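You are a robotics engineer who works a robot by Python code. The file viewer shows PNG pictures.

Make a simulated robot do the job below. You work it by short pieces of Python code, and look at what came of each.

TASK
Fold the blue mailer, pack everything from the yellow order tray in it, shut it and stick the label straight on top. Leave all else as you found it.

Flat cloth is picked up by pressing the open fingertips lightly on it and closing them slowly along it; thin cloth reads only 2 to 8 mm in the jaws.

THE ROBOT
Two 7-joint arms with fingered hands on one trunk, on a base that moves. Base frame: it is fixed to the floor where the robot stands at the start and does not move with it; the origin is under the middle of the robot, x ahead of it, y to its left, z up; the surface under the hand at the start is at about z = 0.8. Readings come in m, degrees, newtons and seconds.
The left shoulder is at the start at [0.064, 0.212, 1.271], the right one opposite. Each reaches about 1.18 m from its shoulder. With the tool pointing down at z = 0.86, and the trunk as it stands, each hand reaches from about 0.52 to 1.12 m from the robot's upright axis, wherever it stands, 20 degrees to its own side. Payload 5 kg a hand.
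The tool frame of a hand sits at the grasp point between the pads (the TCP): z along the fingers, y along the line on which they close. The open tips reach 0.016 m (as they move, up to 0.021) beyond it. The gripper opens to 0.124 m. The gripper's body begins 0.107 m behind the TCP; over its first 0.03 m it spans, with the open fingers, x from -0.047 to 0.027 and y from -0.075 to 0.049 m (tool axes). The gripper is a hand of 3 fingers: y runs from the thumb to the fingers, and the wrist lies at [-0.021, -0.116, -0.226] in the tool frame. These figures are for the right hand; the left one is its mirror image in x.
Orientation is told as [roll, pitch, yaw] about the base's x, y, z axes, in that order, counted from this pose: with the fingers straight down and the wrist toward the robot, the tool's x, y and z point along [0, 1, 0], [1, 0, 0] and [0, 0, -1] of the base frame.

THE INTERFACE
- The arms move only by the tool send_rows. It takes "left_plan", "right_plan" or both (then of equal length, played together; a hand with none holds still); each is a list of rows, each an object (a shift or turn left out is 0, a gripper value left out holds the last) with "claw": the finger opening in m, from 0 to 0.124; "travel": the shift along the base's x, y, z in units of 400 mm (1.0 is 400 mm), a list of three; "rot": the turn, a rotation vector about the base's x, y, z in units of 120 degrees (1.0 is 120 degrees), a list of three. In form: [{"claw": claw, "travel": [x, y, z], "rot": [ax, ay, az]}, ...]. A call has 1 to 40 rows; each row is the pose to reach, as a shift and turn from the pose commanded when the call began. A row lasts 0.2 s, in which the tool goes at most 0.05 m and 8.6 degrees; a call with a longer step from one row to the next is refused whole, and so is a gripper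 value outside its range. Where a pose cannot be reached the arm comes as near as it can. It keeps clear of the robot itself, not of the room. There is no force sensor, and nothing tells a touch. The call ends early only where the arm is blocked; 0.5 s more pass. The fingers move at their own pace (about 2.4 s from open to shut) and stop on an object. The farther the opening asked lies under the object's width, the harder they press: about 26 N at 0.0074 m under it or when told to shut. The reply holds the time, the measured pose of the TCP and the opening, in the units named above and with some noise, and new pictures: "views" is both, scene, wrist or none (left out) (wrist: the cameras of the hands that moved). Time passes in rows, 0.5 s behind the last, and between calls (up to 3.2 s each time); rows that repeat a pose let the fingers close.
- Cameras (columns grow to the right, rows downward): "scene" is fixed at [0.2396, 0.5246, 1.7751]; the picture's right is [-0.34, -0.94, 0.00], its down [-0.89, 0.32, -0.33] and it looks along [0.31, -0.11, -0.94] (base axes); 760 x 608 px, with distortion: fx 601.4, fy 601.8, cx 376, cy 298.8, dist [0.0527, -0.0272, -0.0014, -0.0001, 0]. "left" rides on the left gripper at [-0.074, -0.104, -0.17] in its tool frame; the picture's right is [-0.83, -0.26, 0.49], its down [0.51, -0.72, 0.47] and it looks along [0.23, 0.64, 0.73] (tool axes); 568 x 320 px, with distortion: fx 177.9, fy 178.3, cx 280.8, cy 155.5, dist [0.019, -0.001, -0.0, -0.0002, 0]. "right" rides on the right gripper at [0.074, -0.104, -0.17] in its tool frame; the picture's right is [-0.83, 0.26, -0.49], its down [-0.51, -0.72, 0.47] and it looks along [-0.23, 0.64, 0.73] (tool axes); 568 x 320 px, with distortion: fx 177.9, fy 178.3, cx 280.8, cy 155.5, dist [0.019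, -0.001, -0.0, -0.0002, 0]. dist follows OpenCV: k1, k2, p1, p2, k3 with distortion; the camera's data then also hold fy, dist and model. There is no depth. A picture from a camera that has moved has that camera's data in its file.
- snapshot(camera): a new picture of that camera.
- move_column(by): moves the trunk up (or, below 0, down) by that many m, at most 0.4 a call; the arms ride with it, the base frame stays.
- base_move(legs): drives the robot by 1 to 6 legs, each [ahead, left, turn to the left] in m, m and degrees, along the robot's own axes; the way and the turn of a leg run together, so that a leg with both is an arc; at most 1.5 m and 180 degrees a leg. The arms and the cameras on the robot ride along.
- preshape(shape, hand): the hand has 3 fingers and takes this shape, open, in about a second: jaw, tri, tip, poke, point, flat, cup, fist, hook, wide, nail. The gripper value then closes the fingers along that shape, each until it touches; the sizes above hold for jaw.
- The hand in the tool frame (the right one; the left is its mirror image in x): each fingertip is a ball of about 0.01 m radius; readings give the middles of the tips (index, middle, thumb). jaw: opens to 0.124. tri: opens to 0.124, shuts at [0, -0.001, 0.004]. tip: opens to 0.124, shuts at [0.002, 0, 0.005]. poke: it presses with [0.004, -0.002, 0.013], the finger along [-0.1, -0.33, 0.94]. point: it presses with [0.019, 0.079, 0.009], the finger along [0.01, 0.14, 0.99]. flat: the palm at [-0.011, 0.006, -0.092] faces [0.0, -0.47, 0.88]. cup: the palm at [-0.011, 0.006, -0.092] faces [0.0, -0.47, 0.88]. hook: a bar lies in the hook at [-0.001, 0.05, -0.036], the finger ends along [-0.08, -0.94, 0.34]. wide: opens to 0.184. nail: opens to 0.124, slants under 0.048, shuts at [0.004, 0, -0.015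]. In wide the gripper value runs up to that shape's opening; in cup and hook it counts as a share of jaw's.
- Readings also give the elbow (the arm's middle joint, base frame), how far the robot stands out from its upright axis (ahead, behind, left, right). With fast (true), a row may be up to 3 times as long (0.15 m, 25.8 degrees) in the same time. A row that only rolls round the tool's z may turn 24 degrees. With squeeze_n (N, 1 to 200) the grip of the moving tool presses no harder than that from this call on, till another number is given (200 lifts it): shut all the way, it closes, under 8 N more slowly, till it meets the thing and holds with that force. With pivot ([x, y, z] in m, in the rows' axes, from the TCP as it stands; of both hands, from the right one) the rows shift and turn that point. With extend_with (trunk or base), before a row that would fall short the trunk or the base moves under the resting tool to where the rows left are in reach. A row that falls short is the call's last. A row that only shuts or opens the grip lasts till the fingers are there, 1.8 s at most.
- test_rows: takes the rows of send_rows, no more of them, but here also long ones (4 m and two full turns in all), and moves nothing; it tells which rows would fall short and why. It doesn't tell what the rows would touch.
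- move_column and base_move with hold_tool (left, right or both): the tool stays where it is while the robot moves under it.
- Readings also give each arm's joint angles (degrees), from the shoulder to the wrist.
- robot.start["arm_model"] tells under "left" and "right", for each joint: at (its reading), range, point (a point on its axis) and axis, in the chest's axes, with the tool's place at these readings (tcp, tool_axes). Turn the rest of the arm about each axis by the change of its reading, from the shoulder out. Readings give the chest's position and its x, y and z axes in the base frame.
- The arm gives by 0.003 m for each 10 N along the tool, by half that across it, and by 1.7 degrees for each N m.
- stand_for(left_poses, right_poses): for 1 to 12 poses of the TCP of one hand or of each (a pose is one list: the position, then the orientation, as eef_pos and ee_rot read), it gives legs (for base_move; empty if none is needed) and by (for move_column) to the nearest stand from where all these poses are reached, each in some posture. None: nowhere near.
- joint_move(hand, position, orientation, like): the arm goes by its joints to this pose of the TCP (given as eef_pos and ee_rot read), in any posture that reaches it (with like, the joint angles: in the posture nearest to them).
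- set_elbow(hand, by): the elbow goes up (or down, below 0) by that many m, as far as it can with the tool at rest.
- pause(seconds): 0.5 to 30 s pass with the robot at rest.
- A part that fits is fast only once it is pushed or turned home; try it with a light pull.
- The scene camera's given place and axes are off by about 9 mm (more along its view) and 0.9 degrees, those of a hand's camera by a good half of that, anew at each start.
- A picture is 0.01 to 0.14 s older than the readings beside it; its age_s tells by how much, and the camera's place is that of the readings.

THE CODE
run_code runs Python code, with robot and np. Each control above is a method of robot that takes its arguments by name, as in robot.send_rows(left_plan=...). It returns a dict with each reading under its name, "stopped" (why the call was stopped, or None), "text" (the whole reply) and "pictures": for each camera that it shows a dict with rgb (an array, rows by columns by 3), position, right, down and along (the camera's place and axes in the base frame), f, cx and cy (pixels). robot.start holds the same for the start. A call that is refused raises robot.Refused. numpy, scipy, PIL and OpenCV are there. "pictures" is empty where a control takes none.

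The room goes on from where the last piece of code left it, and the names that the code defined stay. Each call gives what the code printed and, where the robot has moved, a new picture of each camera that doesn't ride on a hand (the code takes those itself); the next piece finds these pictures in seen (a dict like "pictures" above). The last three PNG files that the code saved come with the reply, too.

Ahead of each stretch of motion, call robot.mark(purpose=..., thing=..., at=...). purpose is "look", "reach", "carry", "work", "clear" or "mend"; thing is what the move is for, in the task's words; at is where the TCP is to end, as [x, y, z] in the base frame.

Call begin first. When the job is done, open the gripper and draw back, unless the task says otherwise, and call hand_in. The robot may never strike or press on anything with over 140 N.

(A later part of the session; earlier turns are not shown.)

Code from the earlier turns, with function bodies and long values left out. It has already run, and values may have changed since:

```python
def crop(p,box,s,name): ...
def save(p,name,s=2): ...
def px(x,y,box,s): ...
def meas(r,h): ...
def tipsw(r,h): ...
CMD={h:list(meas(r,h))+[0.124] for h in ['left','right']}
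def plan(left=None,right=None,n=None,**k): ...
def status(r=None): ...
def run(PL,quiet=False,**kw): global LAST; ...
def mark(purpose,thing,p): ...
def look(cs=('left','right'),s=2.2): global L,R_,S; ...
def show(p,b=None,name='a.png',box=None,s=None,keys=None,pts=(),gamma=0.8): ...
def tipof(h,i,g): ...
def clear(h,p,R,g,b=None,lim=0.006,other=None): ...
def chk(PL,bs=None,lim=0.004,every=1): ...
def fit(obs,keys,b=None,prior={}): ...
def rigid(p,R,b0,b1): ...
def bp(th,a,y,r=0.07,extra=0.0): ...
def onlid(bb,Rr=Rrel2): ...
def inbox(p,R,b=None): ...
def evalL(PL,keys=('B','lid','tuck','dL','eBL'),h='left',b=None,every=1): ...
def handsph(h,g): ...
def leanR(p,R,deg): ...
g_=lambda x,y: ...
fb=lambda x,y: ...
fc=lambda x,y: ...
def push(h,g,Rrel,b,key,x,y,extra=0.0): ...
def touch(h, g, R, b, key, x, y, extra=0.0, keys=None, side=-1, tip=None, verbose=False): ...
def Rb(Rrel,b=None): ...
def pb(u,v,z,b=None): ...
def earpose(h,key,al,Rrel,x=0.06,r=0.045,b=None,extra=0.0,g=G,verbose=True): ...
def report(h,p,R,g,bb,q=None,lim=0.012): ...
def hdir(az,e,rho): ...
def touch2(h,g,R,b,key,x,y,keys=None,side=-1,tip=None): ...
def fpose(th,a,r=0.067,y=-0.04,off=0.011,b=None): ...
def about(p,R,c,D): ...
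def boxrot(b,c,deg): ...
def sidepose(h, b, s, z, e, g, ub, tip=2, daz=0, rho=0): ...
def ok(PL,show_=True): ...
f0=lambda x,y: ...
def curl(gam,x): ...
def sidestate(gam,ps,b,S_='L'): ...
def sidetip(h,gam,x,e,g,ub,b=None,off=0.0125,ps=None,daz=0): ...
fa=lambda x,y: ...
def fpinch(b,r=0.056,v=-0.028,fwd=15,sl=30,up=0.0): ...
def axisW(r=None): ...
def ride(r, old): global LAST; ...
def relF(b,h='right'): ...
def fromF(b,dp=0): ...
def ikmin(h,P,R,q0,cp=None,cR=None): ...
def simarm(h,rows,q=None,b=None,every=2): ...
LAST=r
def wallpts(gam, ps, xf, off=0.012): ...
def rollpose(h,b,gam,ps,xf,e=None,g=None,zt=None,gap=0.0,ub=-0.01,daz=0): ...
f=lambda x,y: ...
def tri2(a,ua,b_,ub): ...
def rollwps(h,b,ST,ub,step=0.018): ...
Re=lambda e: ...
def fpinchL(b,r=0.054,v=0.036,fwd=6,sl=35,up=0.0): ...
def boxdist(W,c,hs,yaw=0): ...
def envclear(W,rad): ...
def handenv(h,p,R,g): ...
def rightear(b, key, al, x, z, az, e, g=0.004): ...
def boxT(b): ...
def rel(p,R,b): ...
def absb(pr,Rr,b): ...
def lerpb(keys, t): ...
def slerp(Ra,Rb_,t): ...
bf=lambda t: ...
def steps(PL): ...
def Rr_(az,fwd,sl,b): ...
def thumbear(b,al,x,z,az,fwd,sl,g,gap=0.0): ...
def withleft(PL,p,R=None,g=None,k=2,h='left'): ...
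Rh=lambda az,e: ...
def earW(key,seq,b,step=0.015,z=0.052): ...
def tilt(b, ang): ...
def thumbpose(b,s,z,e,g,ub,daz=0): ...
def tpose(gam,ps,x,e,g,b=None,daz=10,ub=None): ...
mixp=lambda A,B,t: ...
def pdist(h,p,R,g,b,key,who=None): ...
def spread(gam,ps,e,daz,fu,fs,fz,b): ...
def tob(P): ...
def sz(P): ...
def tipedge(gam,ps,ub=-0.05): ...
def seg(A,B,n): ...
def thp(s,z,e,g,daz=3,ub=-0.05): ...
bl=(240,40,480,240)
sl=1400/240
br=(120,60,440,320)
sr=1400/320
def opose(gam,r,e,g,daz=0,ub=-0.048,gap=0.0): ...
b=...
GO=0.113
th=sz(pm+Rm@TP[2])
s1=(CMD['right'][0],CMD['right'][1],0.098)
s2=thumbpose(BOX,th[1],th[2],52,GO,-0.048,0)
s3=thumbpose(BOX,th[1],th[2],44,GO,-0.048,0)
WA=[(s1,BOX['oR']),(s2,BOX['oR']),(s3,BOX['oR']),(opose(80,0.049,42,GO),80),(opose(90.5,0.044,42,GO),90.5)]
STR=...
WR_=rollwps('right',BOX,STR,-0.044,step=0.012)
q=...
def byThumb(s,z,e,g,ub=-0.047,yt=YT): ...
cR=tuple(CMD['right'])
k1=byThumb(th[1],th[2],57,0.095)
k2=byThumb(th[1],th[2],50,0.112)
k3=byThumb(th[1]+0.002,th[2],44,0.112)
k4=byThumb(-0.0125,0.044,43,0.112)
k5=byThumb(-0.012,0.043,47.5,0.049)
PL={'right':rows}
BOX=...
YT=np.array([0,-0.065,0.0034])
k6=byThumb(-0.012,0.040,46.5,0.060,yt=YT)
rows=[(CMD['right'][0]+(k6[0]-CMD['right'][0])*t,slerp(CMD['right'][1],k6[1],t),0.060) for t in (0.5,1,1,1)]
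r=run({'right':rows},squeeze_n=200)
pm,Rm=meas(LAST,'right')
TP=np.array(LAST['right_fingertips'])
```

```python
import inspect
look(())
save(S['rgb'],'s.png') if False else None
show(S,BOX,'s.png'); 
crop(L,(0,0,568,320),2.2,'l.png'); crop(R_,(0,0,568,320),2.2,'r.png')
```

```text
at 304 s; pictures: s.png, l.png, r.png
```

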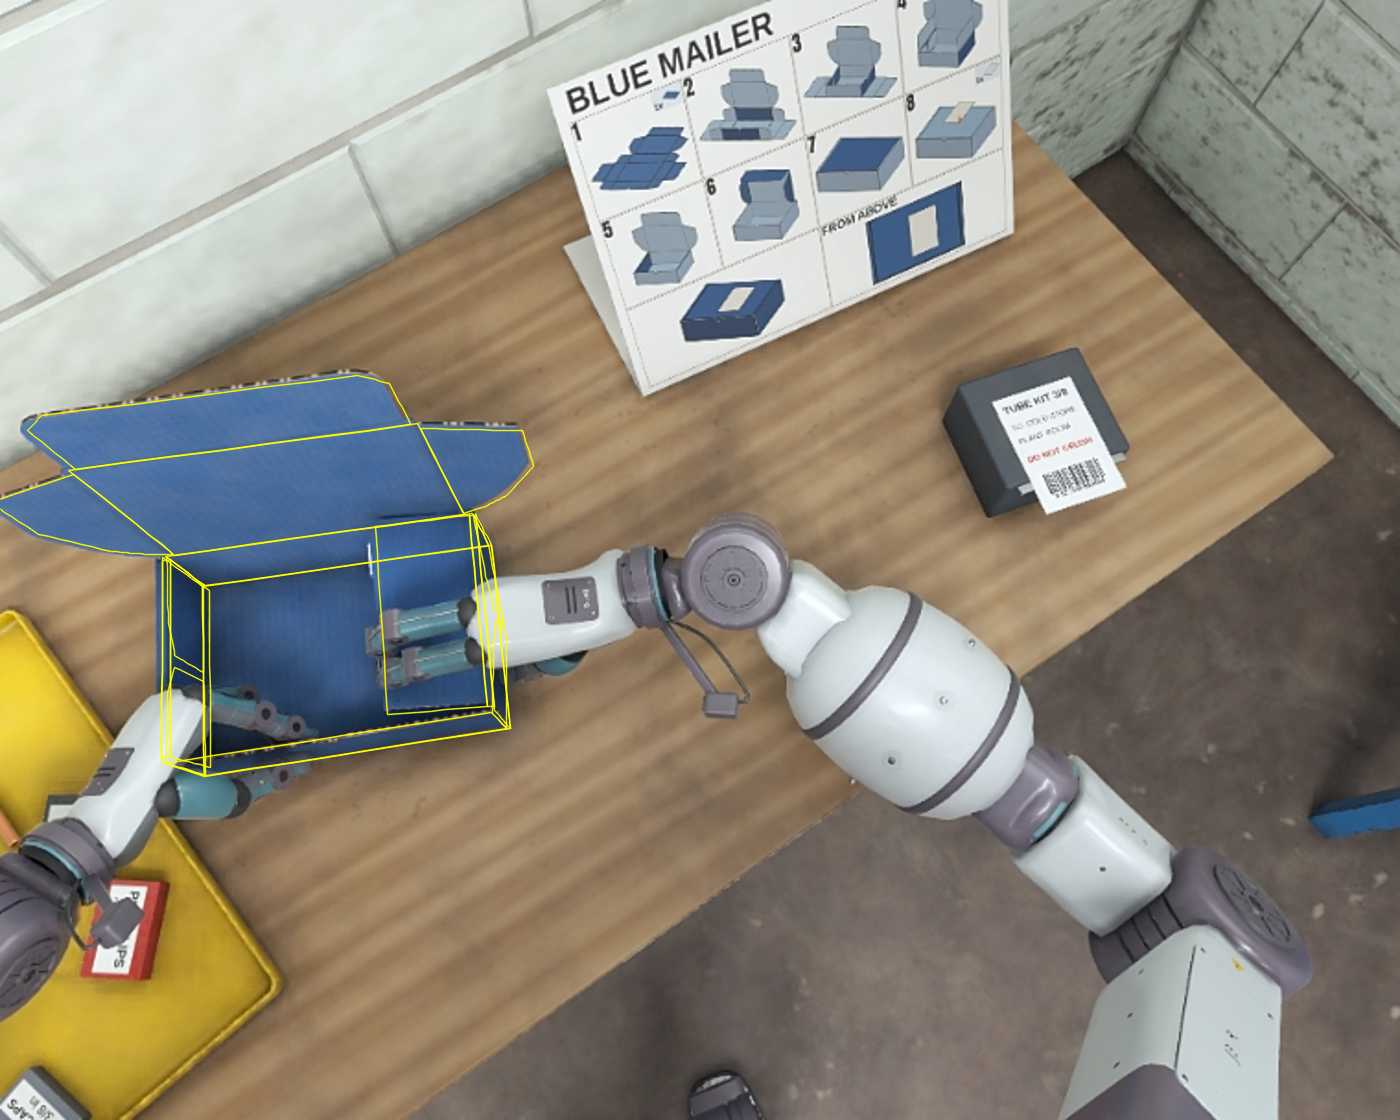

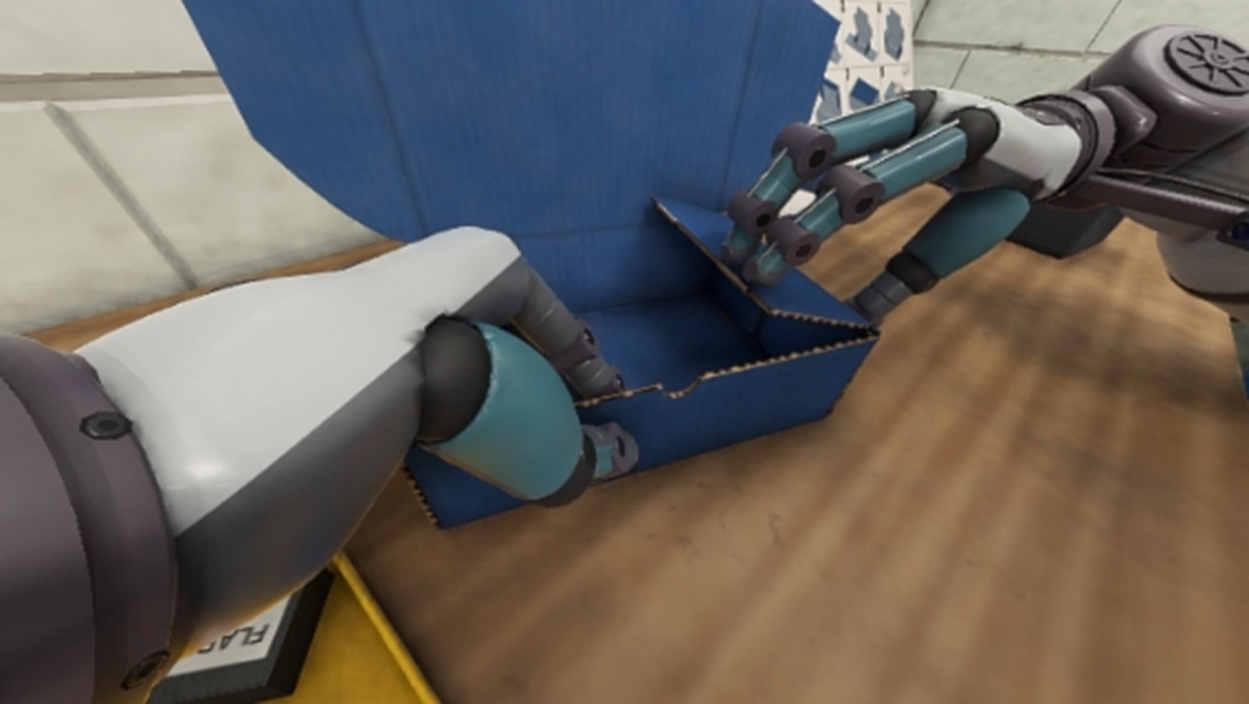

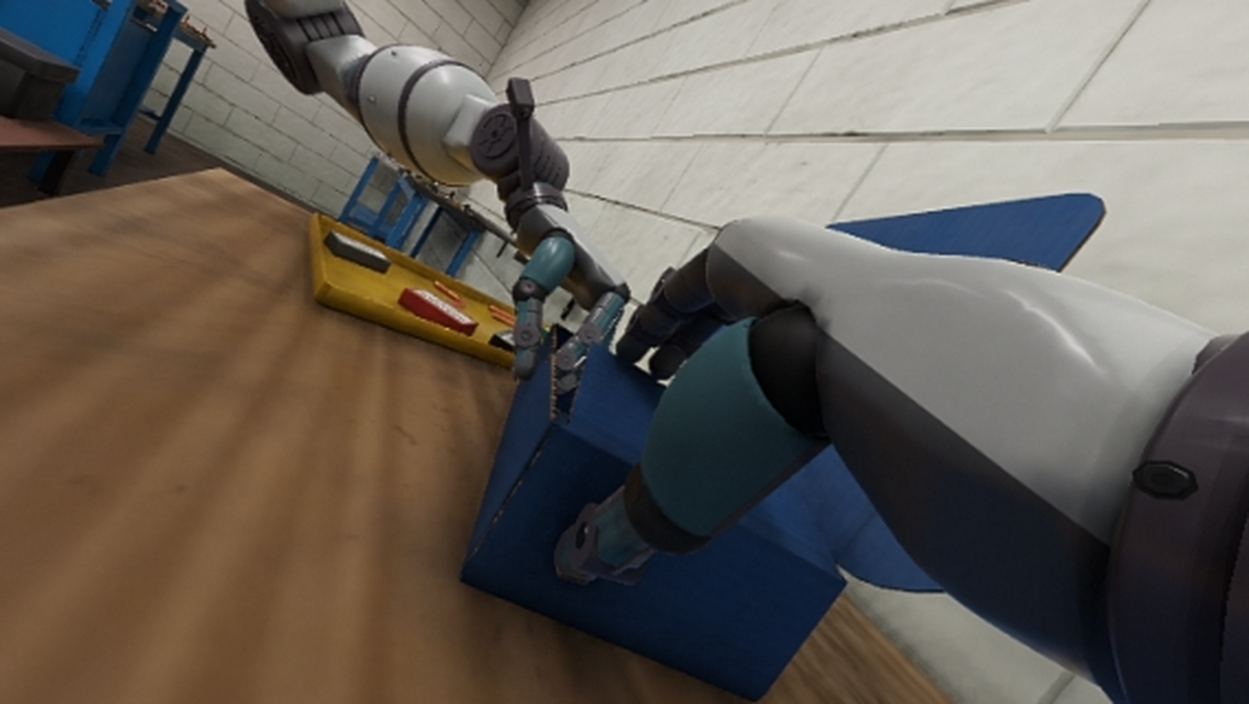

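```python
def rd():
    global LAST
    r=robot.snapshot(camera='scene')
    return r
r=rd(); print([k for k in r.keys()])
print(r['text'][:1500])
for w in WR_:
    p,R,g,_=w
    print(sz(p).round(3),round(g,3),[sz(p+R@tipof('right',i,g)).round(3) for i in range(3)])
```

```text
['stopped', 'text', 'taken', 'pictures']
taken
[-0.048  0.025  0.075] 0.085 [array([-0.056,  0.066,  0.108]), array([-0.032,  0.066,  0.108]), array([-0.048, -0.012,  0.037])]
[-0.048  0.028  0.066] 0.08 [array([-0.056,  0.072,  0.089]), array([-0.032,  0.072,  0.089]), array([-0.048, -0.013,  0.036])]
[-0.048  0.027  0.052] 0.066 [array([-0.056,  0.068,  0.064]), array([-0.032,  0.068,  0.063]), array([-0.048, -0.013,  0.034])]
[-0.048  0.02   0.04 ] 0.048 [array([-0.056,  0.055,  0.04 ]), array([-0.032,  0.055,  0.04 ]), array([-0.048, -0.013,  0.031])]
[-0.048  0.014  0.033] 0.032 [array([-0.056,  0.04 ,  0.028]), array([-0.032,  0.04 ,  0.028]), array([-0.048, -0.013,  0.03 ])]
at 306 s; pictures: none, as the robot has not moved
```

```python
r=robot.pause(seconds=0.5); LAST=r; status(r)
print(r['right_fingertips'], r['right_gripper_width'])
def tipsR(): 
    T=tipsw(LAST,'right'); print('tool',np.array(LAST['right_fingertips']).round(3).tolist(),'w',LAST['right_gripper_width'],'\n usz',[sz(t).round(3).tolist() for t in T])
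tipsR()
print(CMD['right'][0].round(4),CMD['right'][2])
show(L,sidestate(90,75,BOX,'R'),'l.png',box=(240,40,480,240),keys=['oR','sR','iR','F'])
```

```text
t 308.4 stopped None
left pos [0.0743 0.2236 0.0537] err mm [1.1 0.1 4.6] rot err [-0.4 -0.3  0.2] w 0.0 q [45.3, 56.1, -44.9, 124.4, 53.1, -38.5, 45.1] elbow [-0.21  0.79  0.21]
   tips [[0.0743, 0.2131, 0.0546], [0.0841, 0.2314, 0.0409], [0.0634, 0.2277, 0.0501]]
right pos [0.0492 0.0833 0.0885] err mm [-1.  -0.2  1.3] rot err [-0.3 -0.2 -0.1] w 0.0976 q [29.3, 38.0, -17.8, 115.8, 102.9, -50.1, -62.2] elbow [-0.45 -0.27  0.09]
   tips [[0.0593, 0.1249, 0.1201], [0.0808, 0.1159, 0.1218], [0.0318, 0.0453, 0.0441]]
[[0.0085, 0.0522, 0.0057], [-0.0148, 0.054, 0.0053], [-0.0003, -0.0609, 0.0036]] 0.0976
tool [[0.008, 0.052, 0.006], [-0.015, 0.054, 0.005], [-0.0, -0.061, 0.004]] w 0.0976 
 usz [[-0.056, 0.074, 0.12], [-0.033, 0.075, 0.122], [-0.047, -0.01, 0.044]]
[0.0502 0.0836 0.0872] 0.06
at 308 s; pictures: scene, l.png
```

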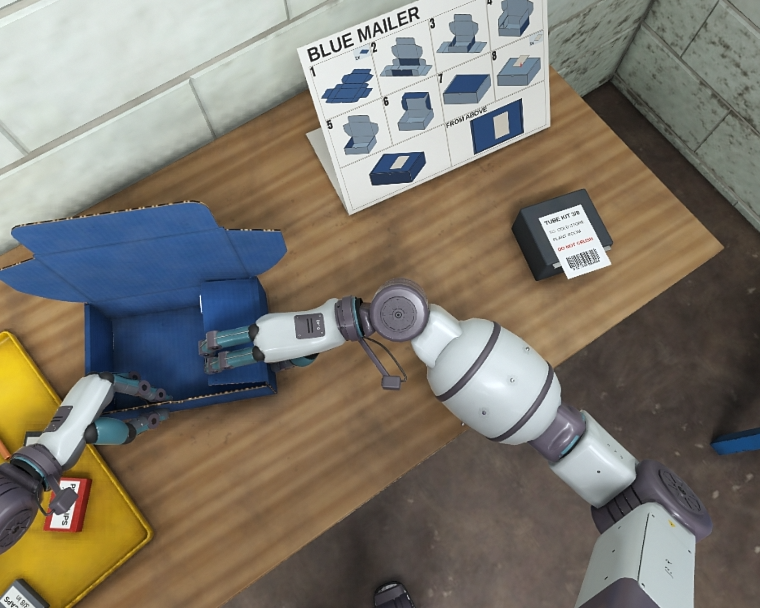

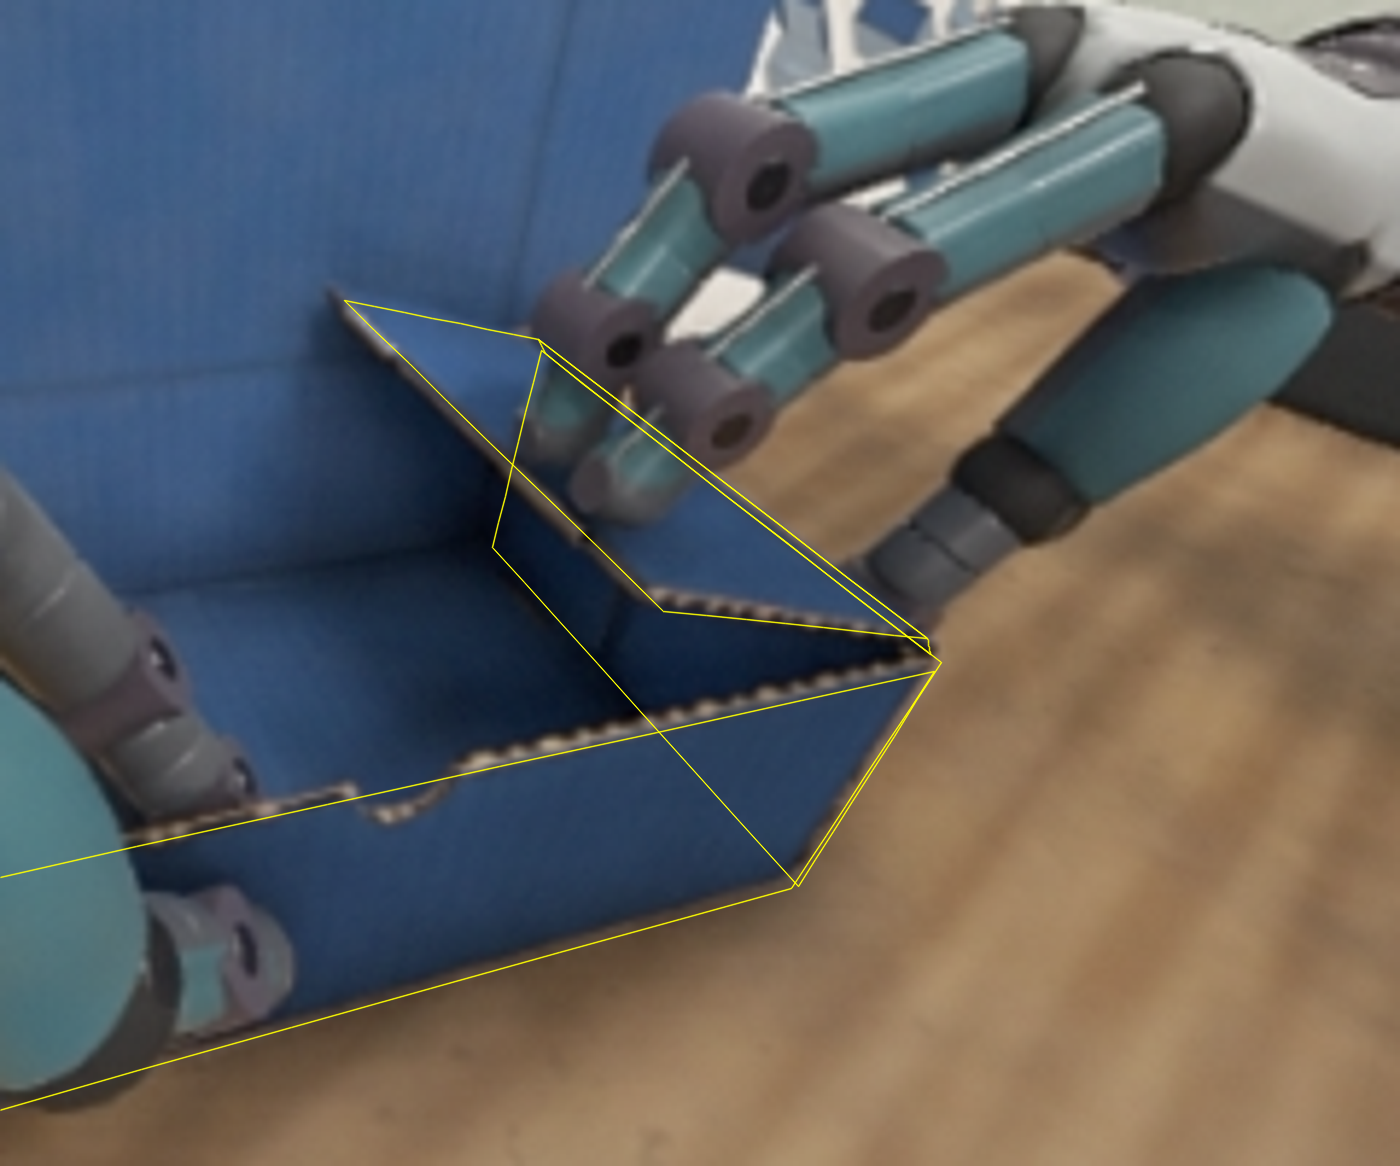

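```python
def byTips(s,z,e,g,ub=-0.047):
    yt=np.array(LAST['right_fingertips'][2]); return byThumb(s,z,e,g,ub,yt)
A=byTips(-0.0115,0.031,44,0.05)
print([sz(A[0]+A[1]@np.array(t)).round(3) for t in LAST['right_fingertips']])
PL={'right':seg(CMD['right'],A,3)}
steps(PL); ok(PL)
mark('work','blue mailer: right inner wall',A[0])
r=run(PL,squeeze_n=200); tipsR()
look(()); show(L,sidestate(90,85,BOX,'R'),'l.png',box=(240,40,480,240),keys=['oR','sR','iR','F'])
```

```text
[array([-0.056,  0.069,  0.111]), array([-0.032,  0.07 ,  0.112]), array([-0.047, -0.012,  0.031])]
right max step 0.0036 0.8
every row is in reach
["right joints allow a turn about the tool's z of: [150.0, -150.0]"]
t 311.4 stopped None
left pos [0.0745 0.2249 0.0535] err mm [1.3 1.4 4.4] rot err [-0.3 -0.2  0.2] w 0.0 q [45.3, 56.1, -44.9, 124.4, 53.1, -38.5, 45.1] elbow [-0.21  0.79  0.21]
   tips [[0.0746, 0.2143, 0.0544], [0.0842, 0.2327, 0.0407], [0.0636, 0.229, 0.0499]]
right pos [0.0485 0.079  0.0769] err mm [ 0.6 -0.6 -0.4] rot err [-0.1 -0.   0. ] w 0.0957 q [27.4, 36.4, -16.1, 114.0, 106.3, -51.0, -67.1] elbow [-0.46 -0.26  0.08]
   tips [[0.058, 0.1192, 0.1104], [0.0792, 0.1097, 0.1113], [0.0323, 0.0449, 0.0322]]
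tool [[0.008, 0.052, 0.006], [-0.015, 0.053, 0.005], [0.0, -0.058, 0.004]] w 0.0957 
 usz [[-0.055, 0.068, 0.11], [-0.032, 0.069, 0.111], [-0.047, -0.01, 0.032]]
at 311 s; pictures: scene, l.png
```

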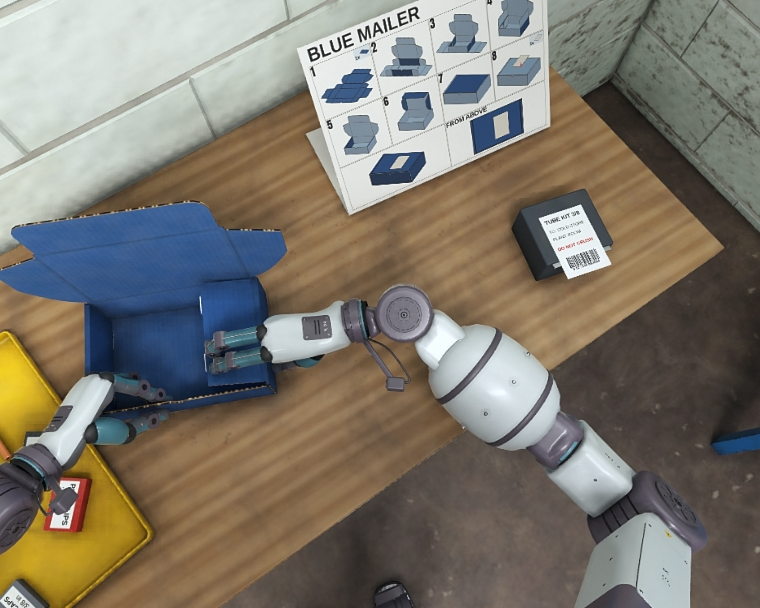

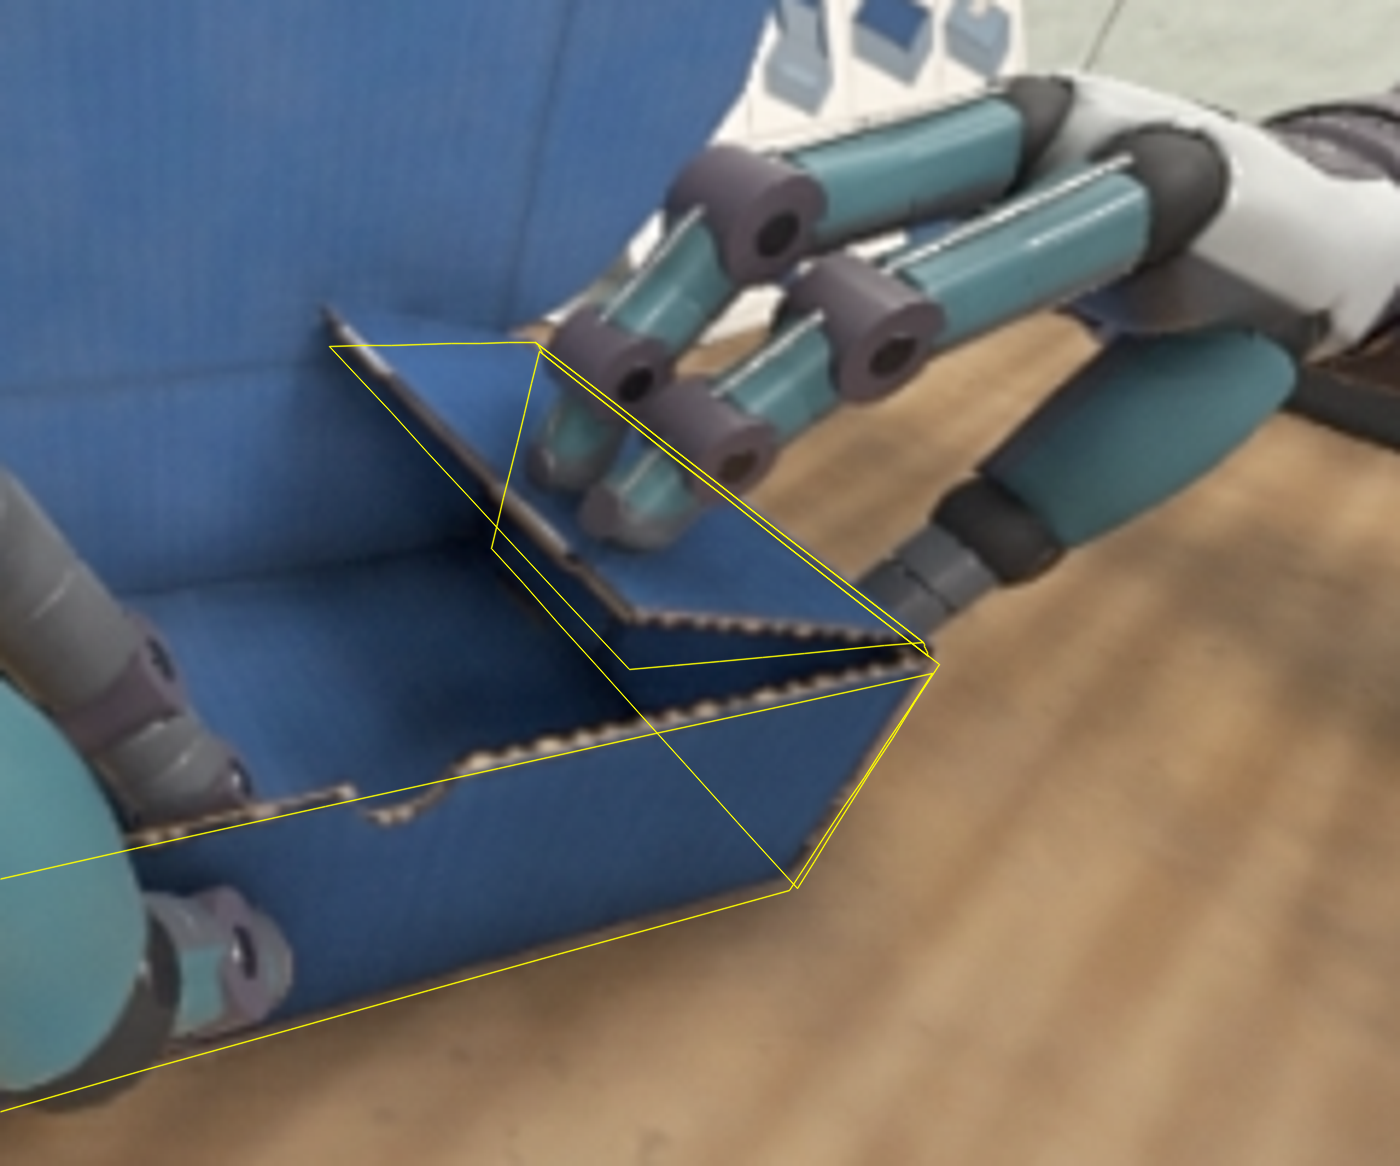

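```python
A=byTips(-0.0125,0.030,46,0.0)
PL={'right':[(p,R,0.0) for p,R,g in seg(CMD['right'],A,2)]}
steps(PL)
r=run(PL); tipsR()
look(()); show(L,sidestate(90,85,BOX,'R'),'l.png',box=(240,40,480,240),keys=['oR','sR','iR','F'])
```

```text
right max step 0.0021 1.0
["right joints allow a turn about the tool's z of: [150.0, -160.0]"]
t 312.2 stopped None
left pos [0.0745 0.2249 0.0535] err mm [1.3 1.4 4.4] rot err [-0.3 -0.2  0.2] w 0.0 q [45.3, 56.1, -44.9, 124.4, 53.1, -38.6, 45.1] elbow [-0.21  0.79  0.21]
   tips [[0.0746, 0.2143, 0.0544], [0.0842, 0.2327, 0.0407], [0.0636, 0.229, 0.0499]]
right pos [0.0476 0.0777 0.0745] err mm [-0.2 -0.2  1.1] rot err [ 0.1 -0.1 -0.1] w 0.0846 q [27.8, 37.1, -16.9, 114.2, 104.7, -50.8, -65.6] elbow [-0.46 -0.27  0.08]
   tips [[0.0561, 0.1152, 0.1045], [0.0778, 0.1066, 0.1054], [0.0317, 0.0441, 0.0341]]
tool [[0.008, 0.048, 0.005], [-0.015, 0.05, 0.005], [0.0, -0.055, 0.003]] w 0.0846 
 usz [[-0.055, 0.064, 0.104], [-0.032, 0.065, 0.105], [-0.047, -0.011, 0.034]]
at 312 s; pictures: scene, l.png
```

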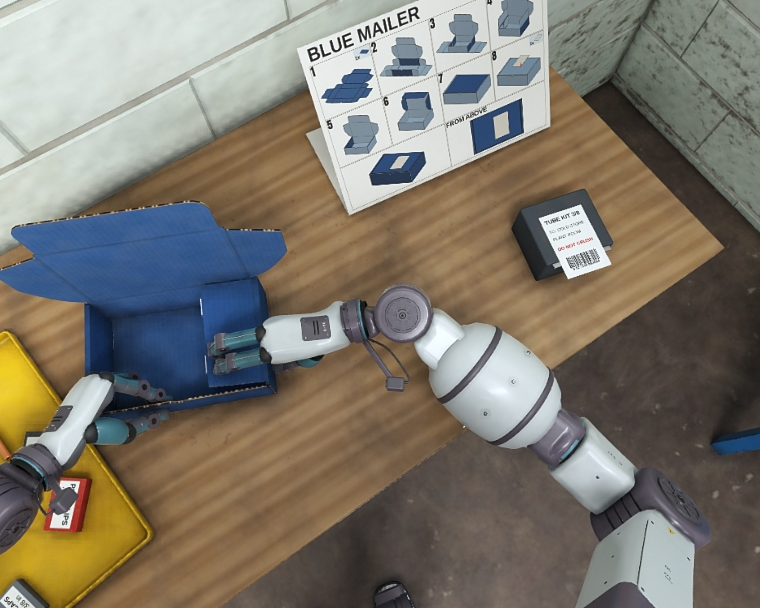

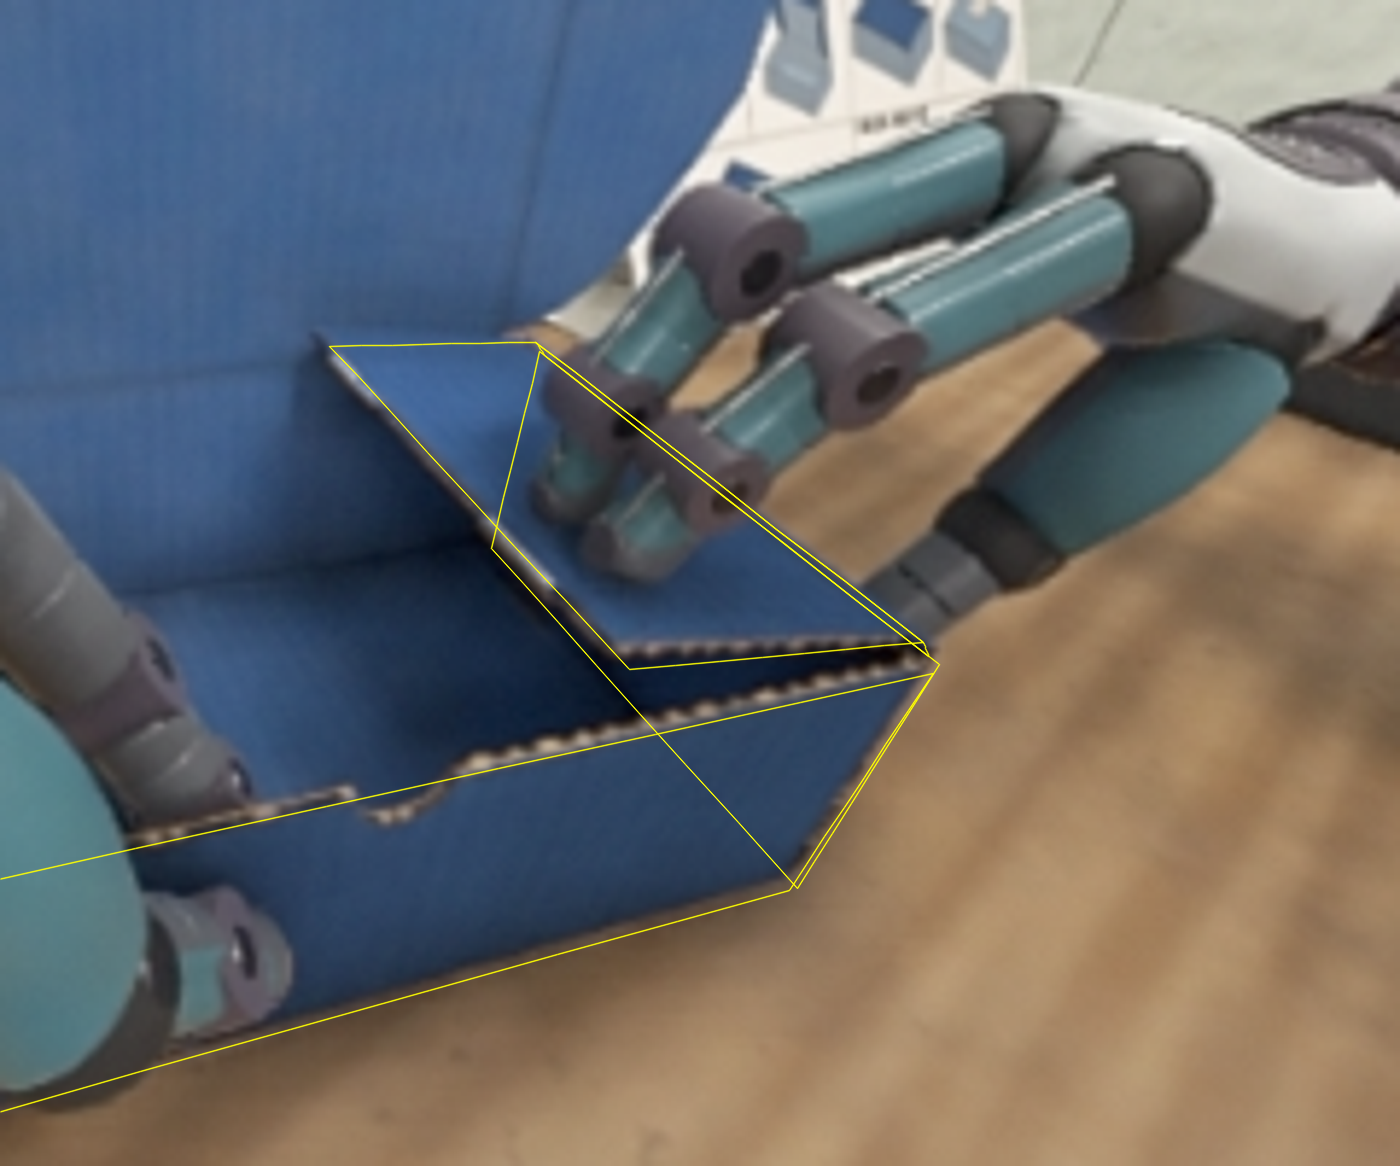

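```python
r=robot.pause(seconds=0.5); LAST=r; print(r['t']); tipsR()
look(()); show(L,sidestate(90,95,BOX,'R'),'l.png',box=(240,40,480,240),keys=['oR','sR','iR','F'])
```

```text
313.2
tool [[0.008, 0.044, 0.005], [-0.015, 0.045, 0.005], [-0.0, -0.054, 0.004]] w 0.0806 
 usz [[-0.055, 0.061, 0.101], [-0.032, 0.062, 0.102], [-0.046, -0.01, 0.034]]
at 313 s; pictures: scene, l.png
```

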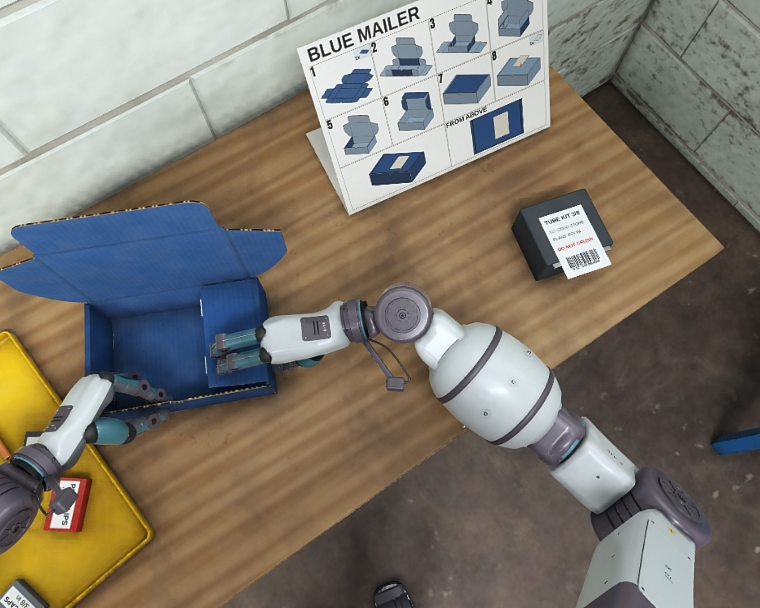

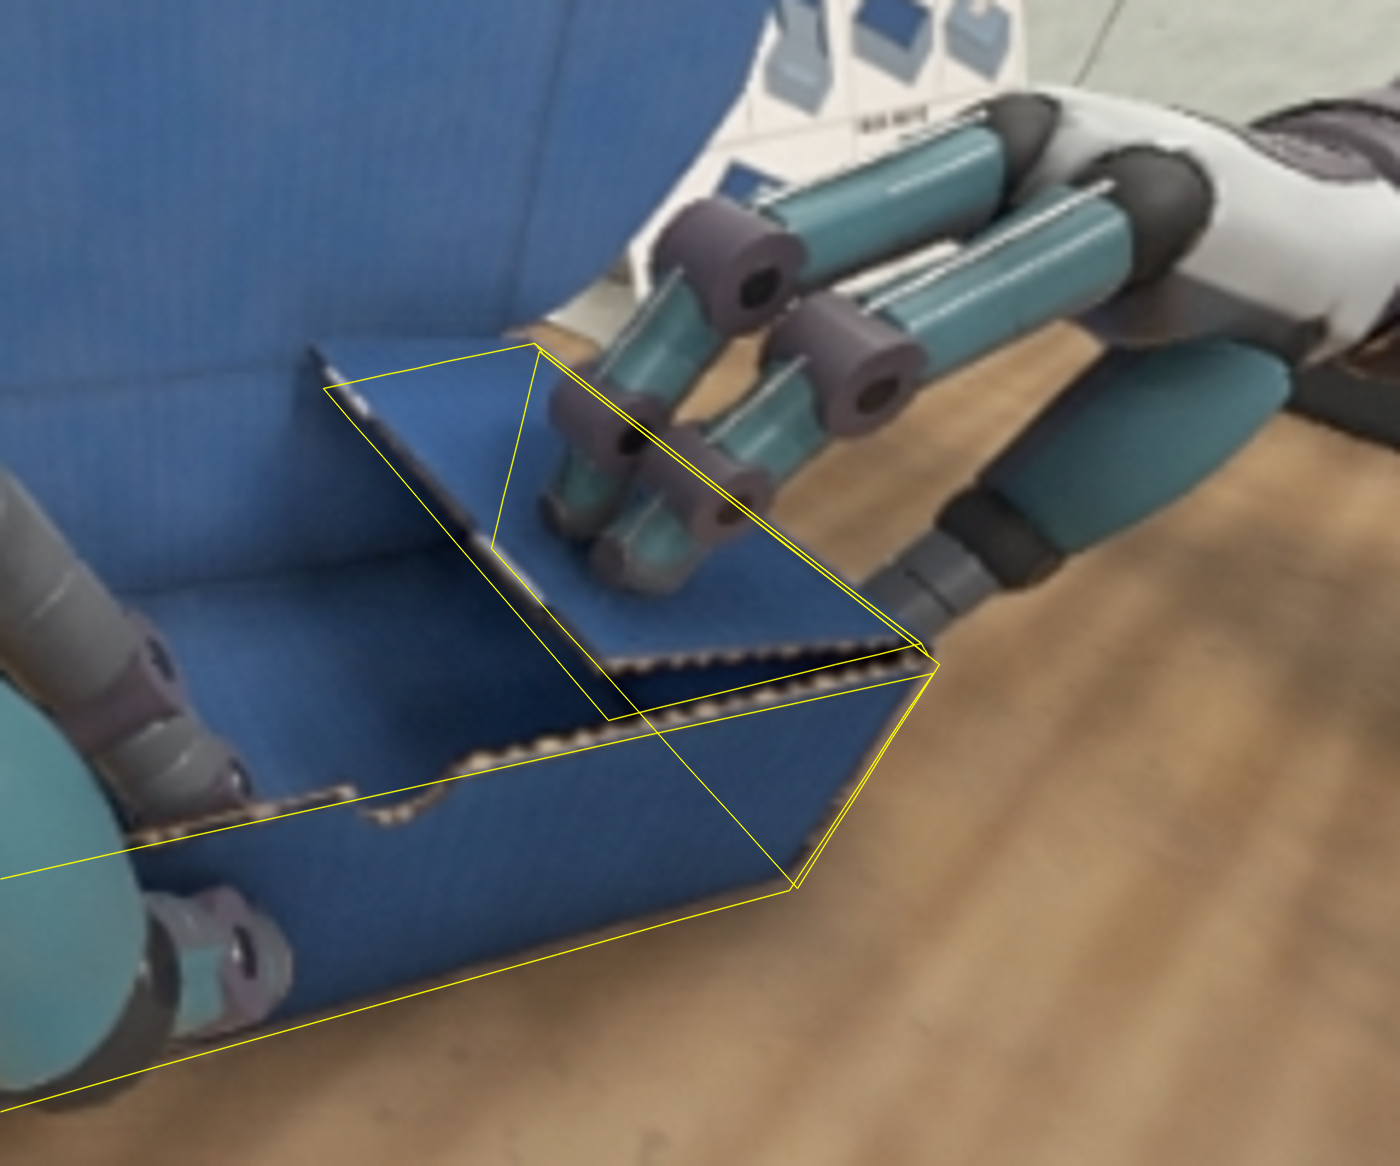

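```python
PL=plan(right=[(WR_[1][0],WR_[1][1],0.0,0.006),(WR_[2][0],WR_[2][1],0.0,0.006)],wmax=5)
print(len(PL['right'])); steps(PL); ok(PL); chk(PL,sidestate(90,100,BOX,'R'),lim=-0.02)
mark('work','blue mailer: right inner wall',WR_[2][0])
r=run(PL); tipsR()
look(()); show(L,sidestate(90,120,BOX,'R'),'l.png',box=(240,40,480,240),keys=['oR','sR','iR','F'])
```

```text
5
right max step 0.0051 4.6
every row is in reach
["right joints allow a turn about the tool's z of: [150.0, -180.0]"]
t 314.6 stopped None
left pos [0.0745 0.2249 0.0535] err mm [1.3 1.4 4.4] rot err [-0.3 -0.2  0.2] w 0.0 q [45.3, 56.1, -44.9, 124.4, 53.0, -38.6, 45.1] elbow [-0.21  0.79  0.21]
   tips [[0.0746, 0.2143, 0.0544], [0.0842, 0.2327, 0.0407], [0.0636, 0.229, 0.0499]]
right pos [0.0469 0.0779 0.0508] err mm [-0.  -0.2 -1.7] rot err [ 0.2 -0.3  0.1] w 0.0595 q [39.8, 42.8, -29.3, 118.7, 80.0, -56.6, -38.9] elbow [-0.4  -0.31  0.13]
   tips [[0.0541, 0.1139, 0.0592], [0.0758, 0.1055, 0.0607], [0.0305, 0.0435, 0.0331]]
tool [[0.009, 0.036, 0.005], [-0.014, 0.038, 0.004], [0.0, -0.042, 0.003]] w 0.0595 
 usz [[-0.056, 0.062, 0.059], [-0.033, 0.064, 0.061], [-0.048, -0.012, 0.033]]
at 315 s; pictures: scene, l.png
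```

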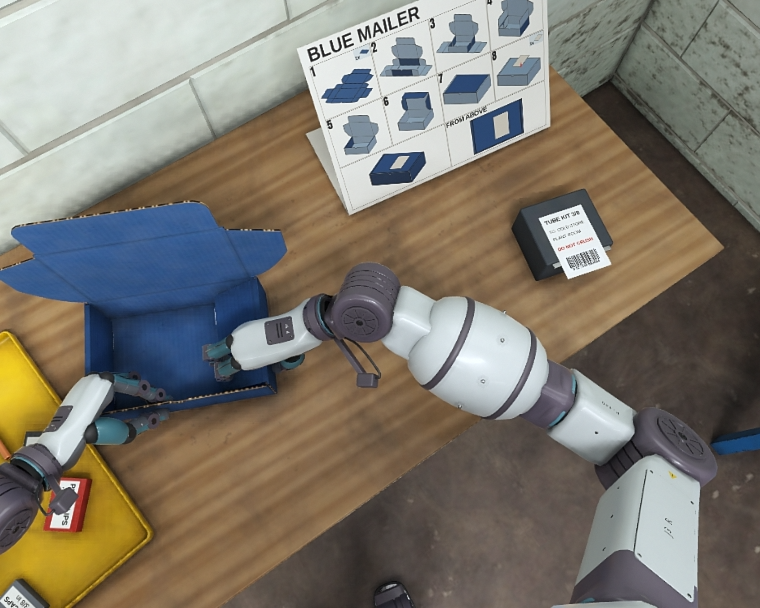

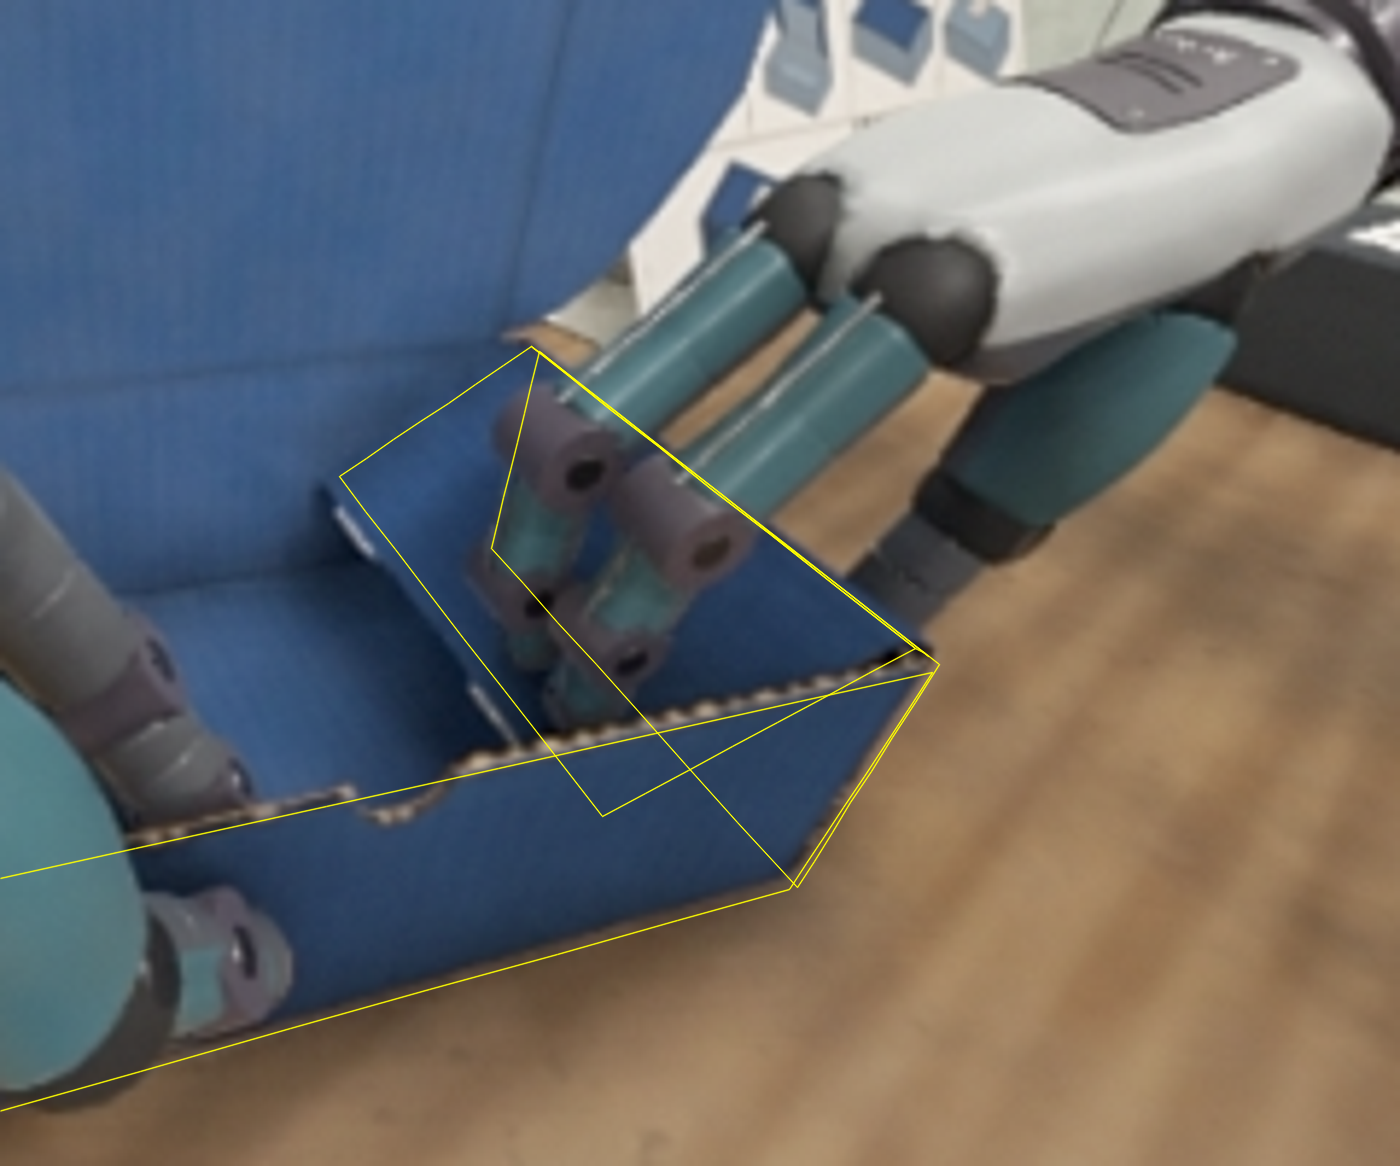

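```python
ST2=[(90,143,0.066,None,None,0.026,0,0),(90,160,0.067,None,None,0.021,0,0),(90,177,0.066,None,None,0.018,0,0)]
W2=rollwps('right',BOX,ST2,-0.048,step=0.006)
for p,R,g,_ in W2:
    print(sz(p).round(3),round(g,3),[sz(p+R@tipof('right',i,g)).round(3) for i in range(3)],np.degrees(np.arcsin(-R[2,2])).round(1),R[:,2].round(2))
PL=plan(right=[(p,R,0.0,s) for p,R,g,s in W2],wmax=5)
print(len(PL['right'])); steps(PL); ok(PL)
print(clear('right',W2[-1][0],W2[-1][1],0.01,sidestate(90,178,BOX,'R'),0.012,CMD['left']))
simarm('right',PL['right'],b=sidestate(90,178,BOX,'R'),every=3)
```

```text
[-0.052  0.021  0.037] 0.05 [array([-0.06 ,  0.056,  0.039]), array([-0.036,  0.056,  0.039]), array([-0.052, -0.013,  0.027])] 79.4 [ 0.08  0.17 -0.98]
[-0.052  0.014  0.027] 0.034 [array([-0.06 ,  0.041,  0.025]), array([-0.036,  0.041,  0.024]), array([-0.052, -0.013,  0.023])] 86.4 [ 0.03  0.06 -1.  ]
[-0.052  0.005  0.022] 0.015 [array([-0.06 ,  0.022,  0.017]), array([-0.036,  0.022,  0.017]), array([-0.052, -0.013,  0.02 ])] 88.2 [-0.01 -0.03 -1.  ]
7
right max step 0.0056 3.4
every row is in reach
{'base': ('middle', 5), 'eFR': ('thumb', -3), 'oR': ('thumb', -2), 'iR': ('middle', 0), 'table': ('middle', 7)}
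0 [0.045 0.077 0.047] [ 41  43 -31 119  77 -59 -36] 0.0 0.0 el [-0.39 -0.31  0.13] env 115 box 168
3 [0.04  0.072 0.033] [ 46  42 -35 120  69 -67 -28] 0.0 0.0 el [-0.36 -0.31  0.14] env 125 box 151
6 [0.034 0.06  0.022] [ 50  41 -39 119  64 -75 -24] 0.0 0.0 el [-0.34 -0.31  0.14] env 127 box 136
at 315 s; pictures: scene
```

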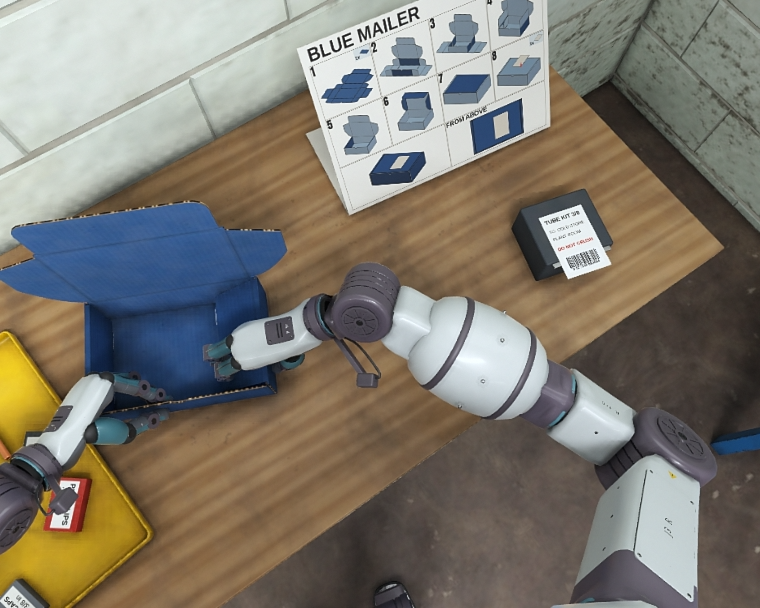

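```python
W2=rollwps('right',BOX,ST2,-0.044,step=0.006)
PL=plan(right=[(p,R,0.0,s) for p,R,g,s in W2],wmax=5)
PL['right']+= [PL['right'][-1]]
mark('work','blue mailer: right inner wall',W2[-1][0])
r=run(PL); tipsR()
look(()); show(L,sidestate(90,178,BOX,'R'),'l.png',box=(240,40,480,240),keys=['oR','sR','iR','F'])
crop(R_,(120,60,440,320),4,'r.png')
```

```text
["right joints allow a turn about the tool's z of: [160.0, -180.0]"]
t 316.9 stopped None
left pos [0.074  0.2229 0.0536] err mm [ 0.8 -0.6  4.5] rot err [-0.4 -0.1  0.2] w 0.0 q [45.3, 55.9, -45.0, 124.4, 52.8, -38.6, 45.3] elbow [-0.21  0.8   0.21]
   tips [[0.0741, 0.2124, 0.0545], [0.0829, 0.2293, 0.0425], [0.0631, 0.2271, 0.05]]
right pos [0.0401 0.0618 0.0249] err mm [2.3 3.  2.8] rot err [ 0.5 -0.4  0.2] w 0.0324 q [50.3, 41.5, -39.4, 119.0, 64.8, -73.9, -24.1] elbow [-0.33 -0.31  0.15]
   tips [[0.043, 0.0868, 0.0204], [0.0636, 0.0792, 0.0191], [0.0295, 0.0417, 0.0234]]
tool [[0.008, 0.024, 0.004], [-0.014, 0.026, 0.005], [0.001, -0.023, 0.002]] w 0.0324 
 usz [[-0.055, 0.033, 0.02], [-0.033, 0.035, 0.019], [-0.048, -0.014, 0.023]]
at 317 s; pictures: scene, l.png, r.png
```

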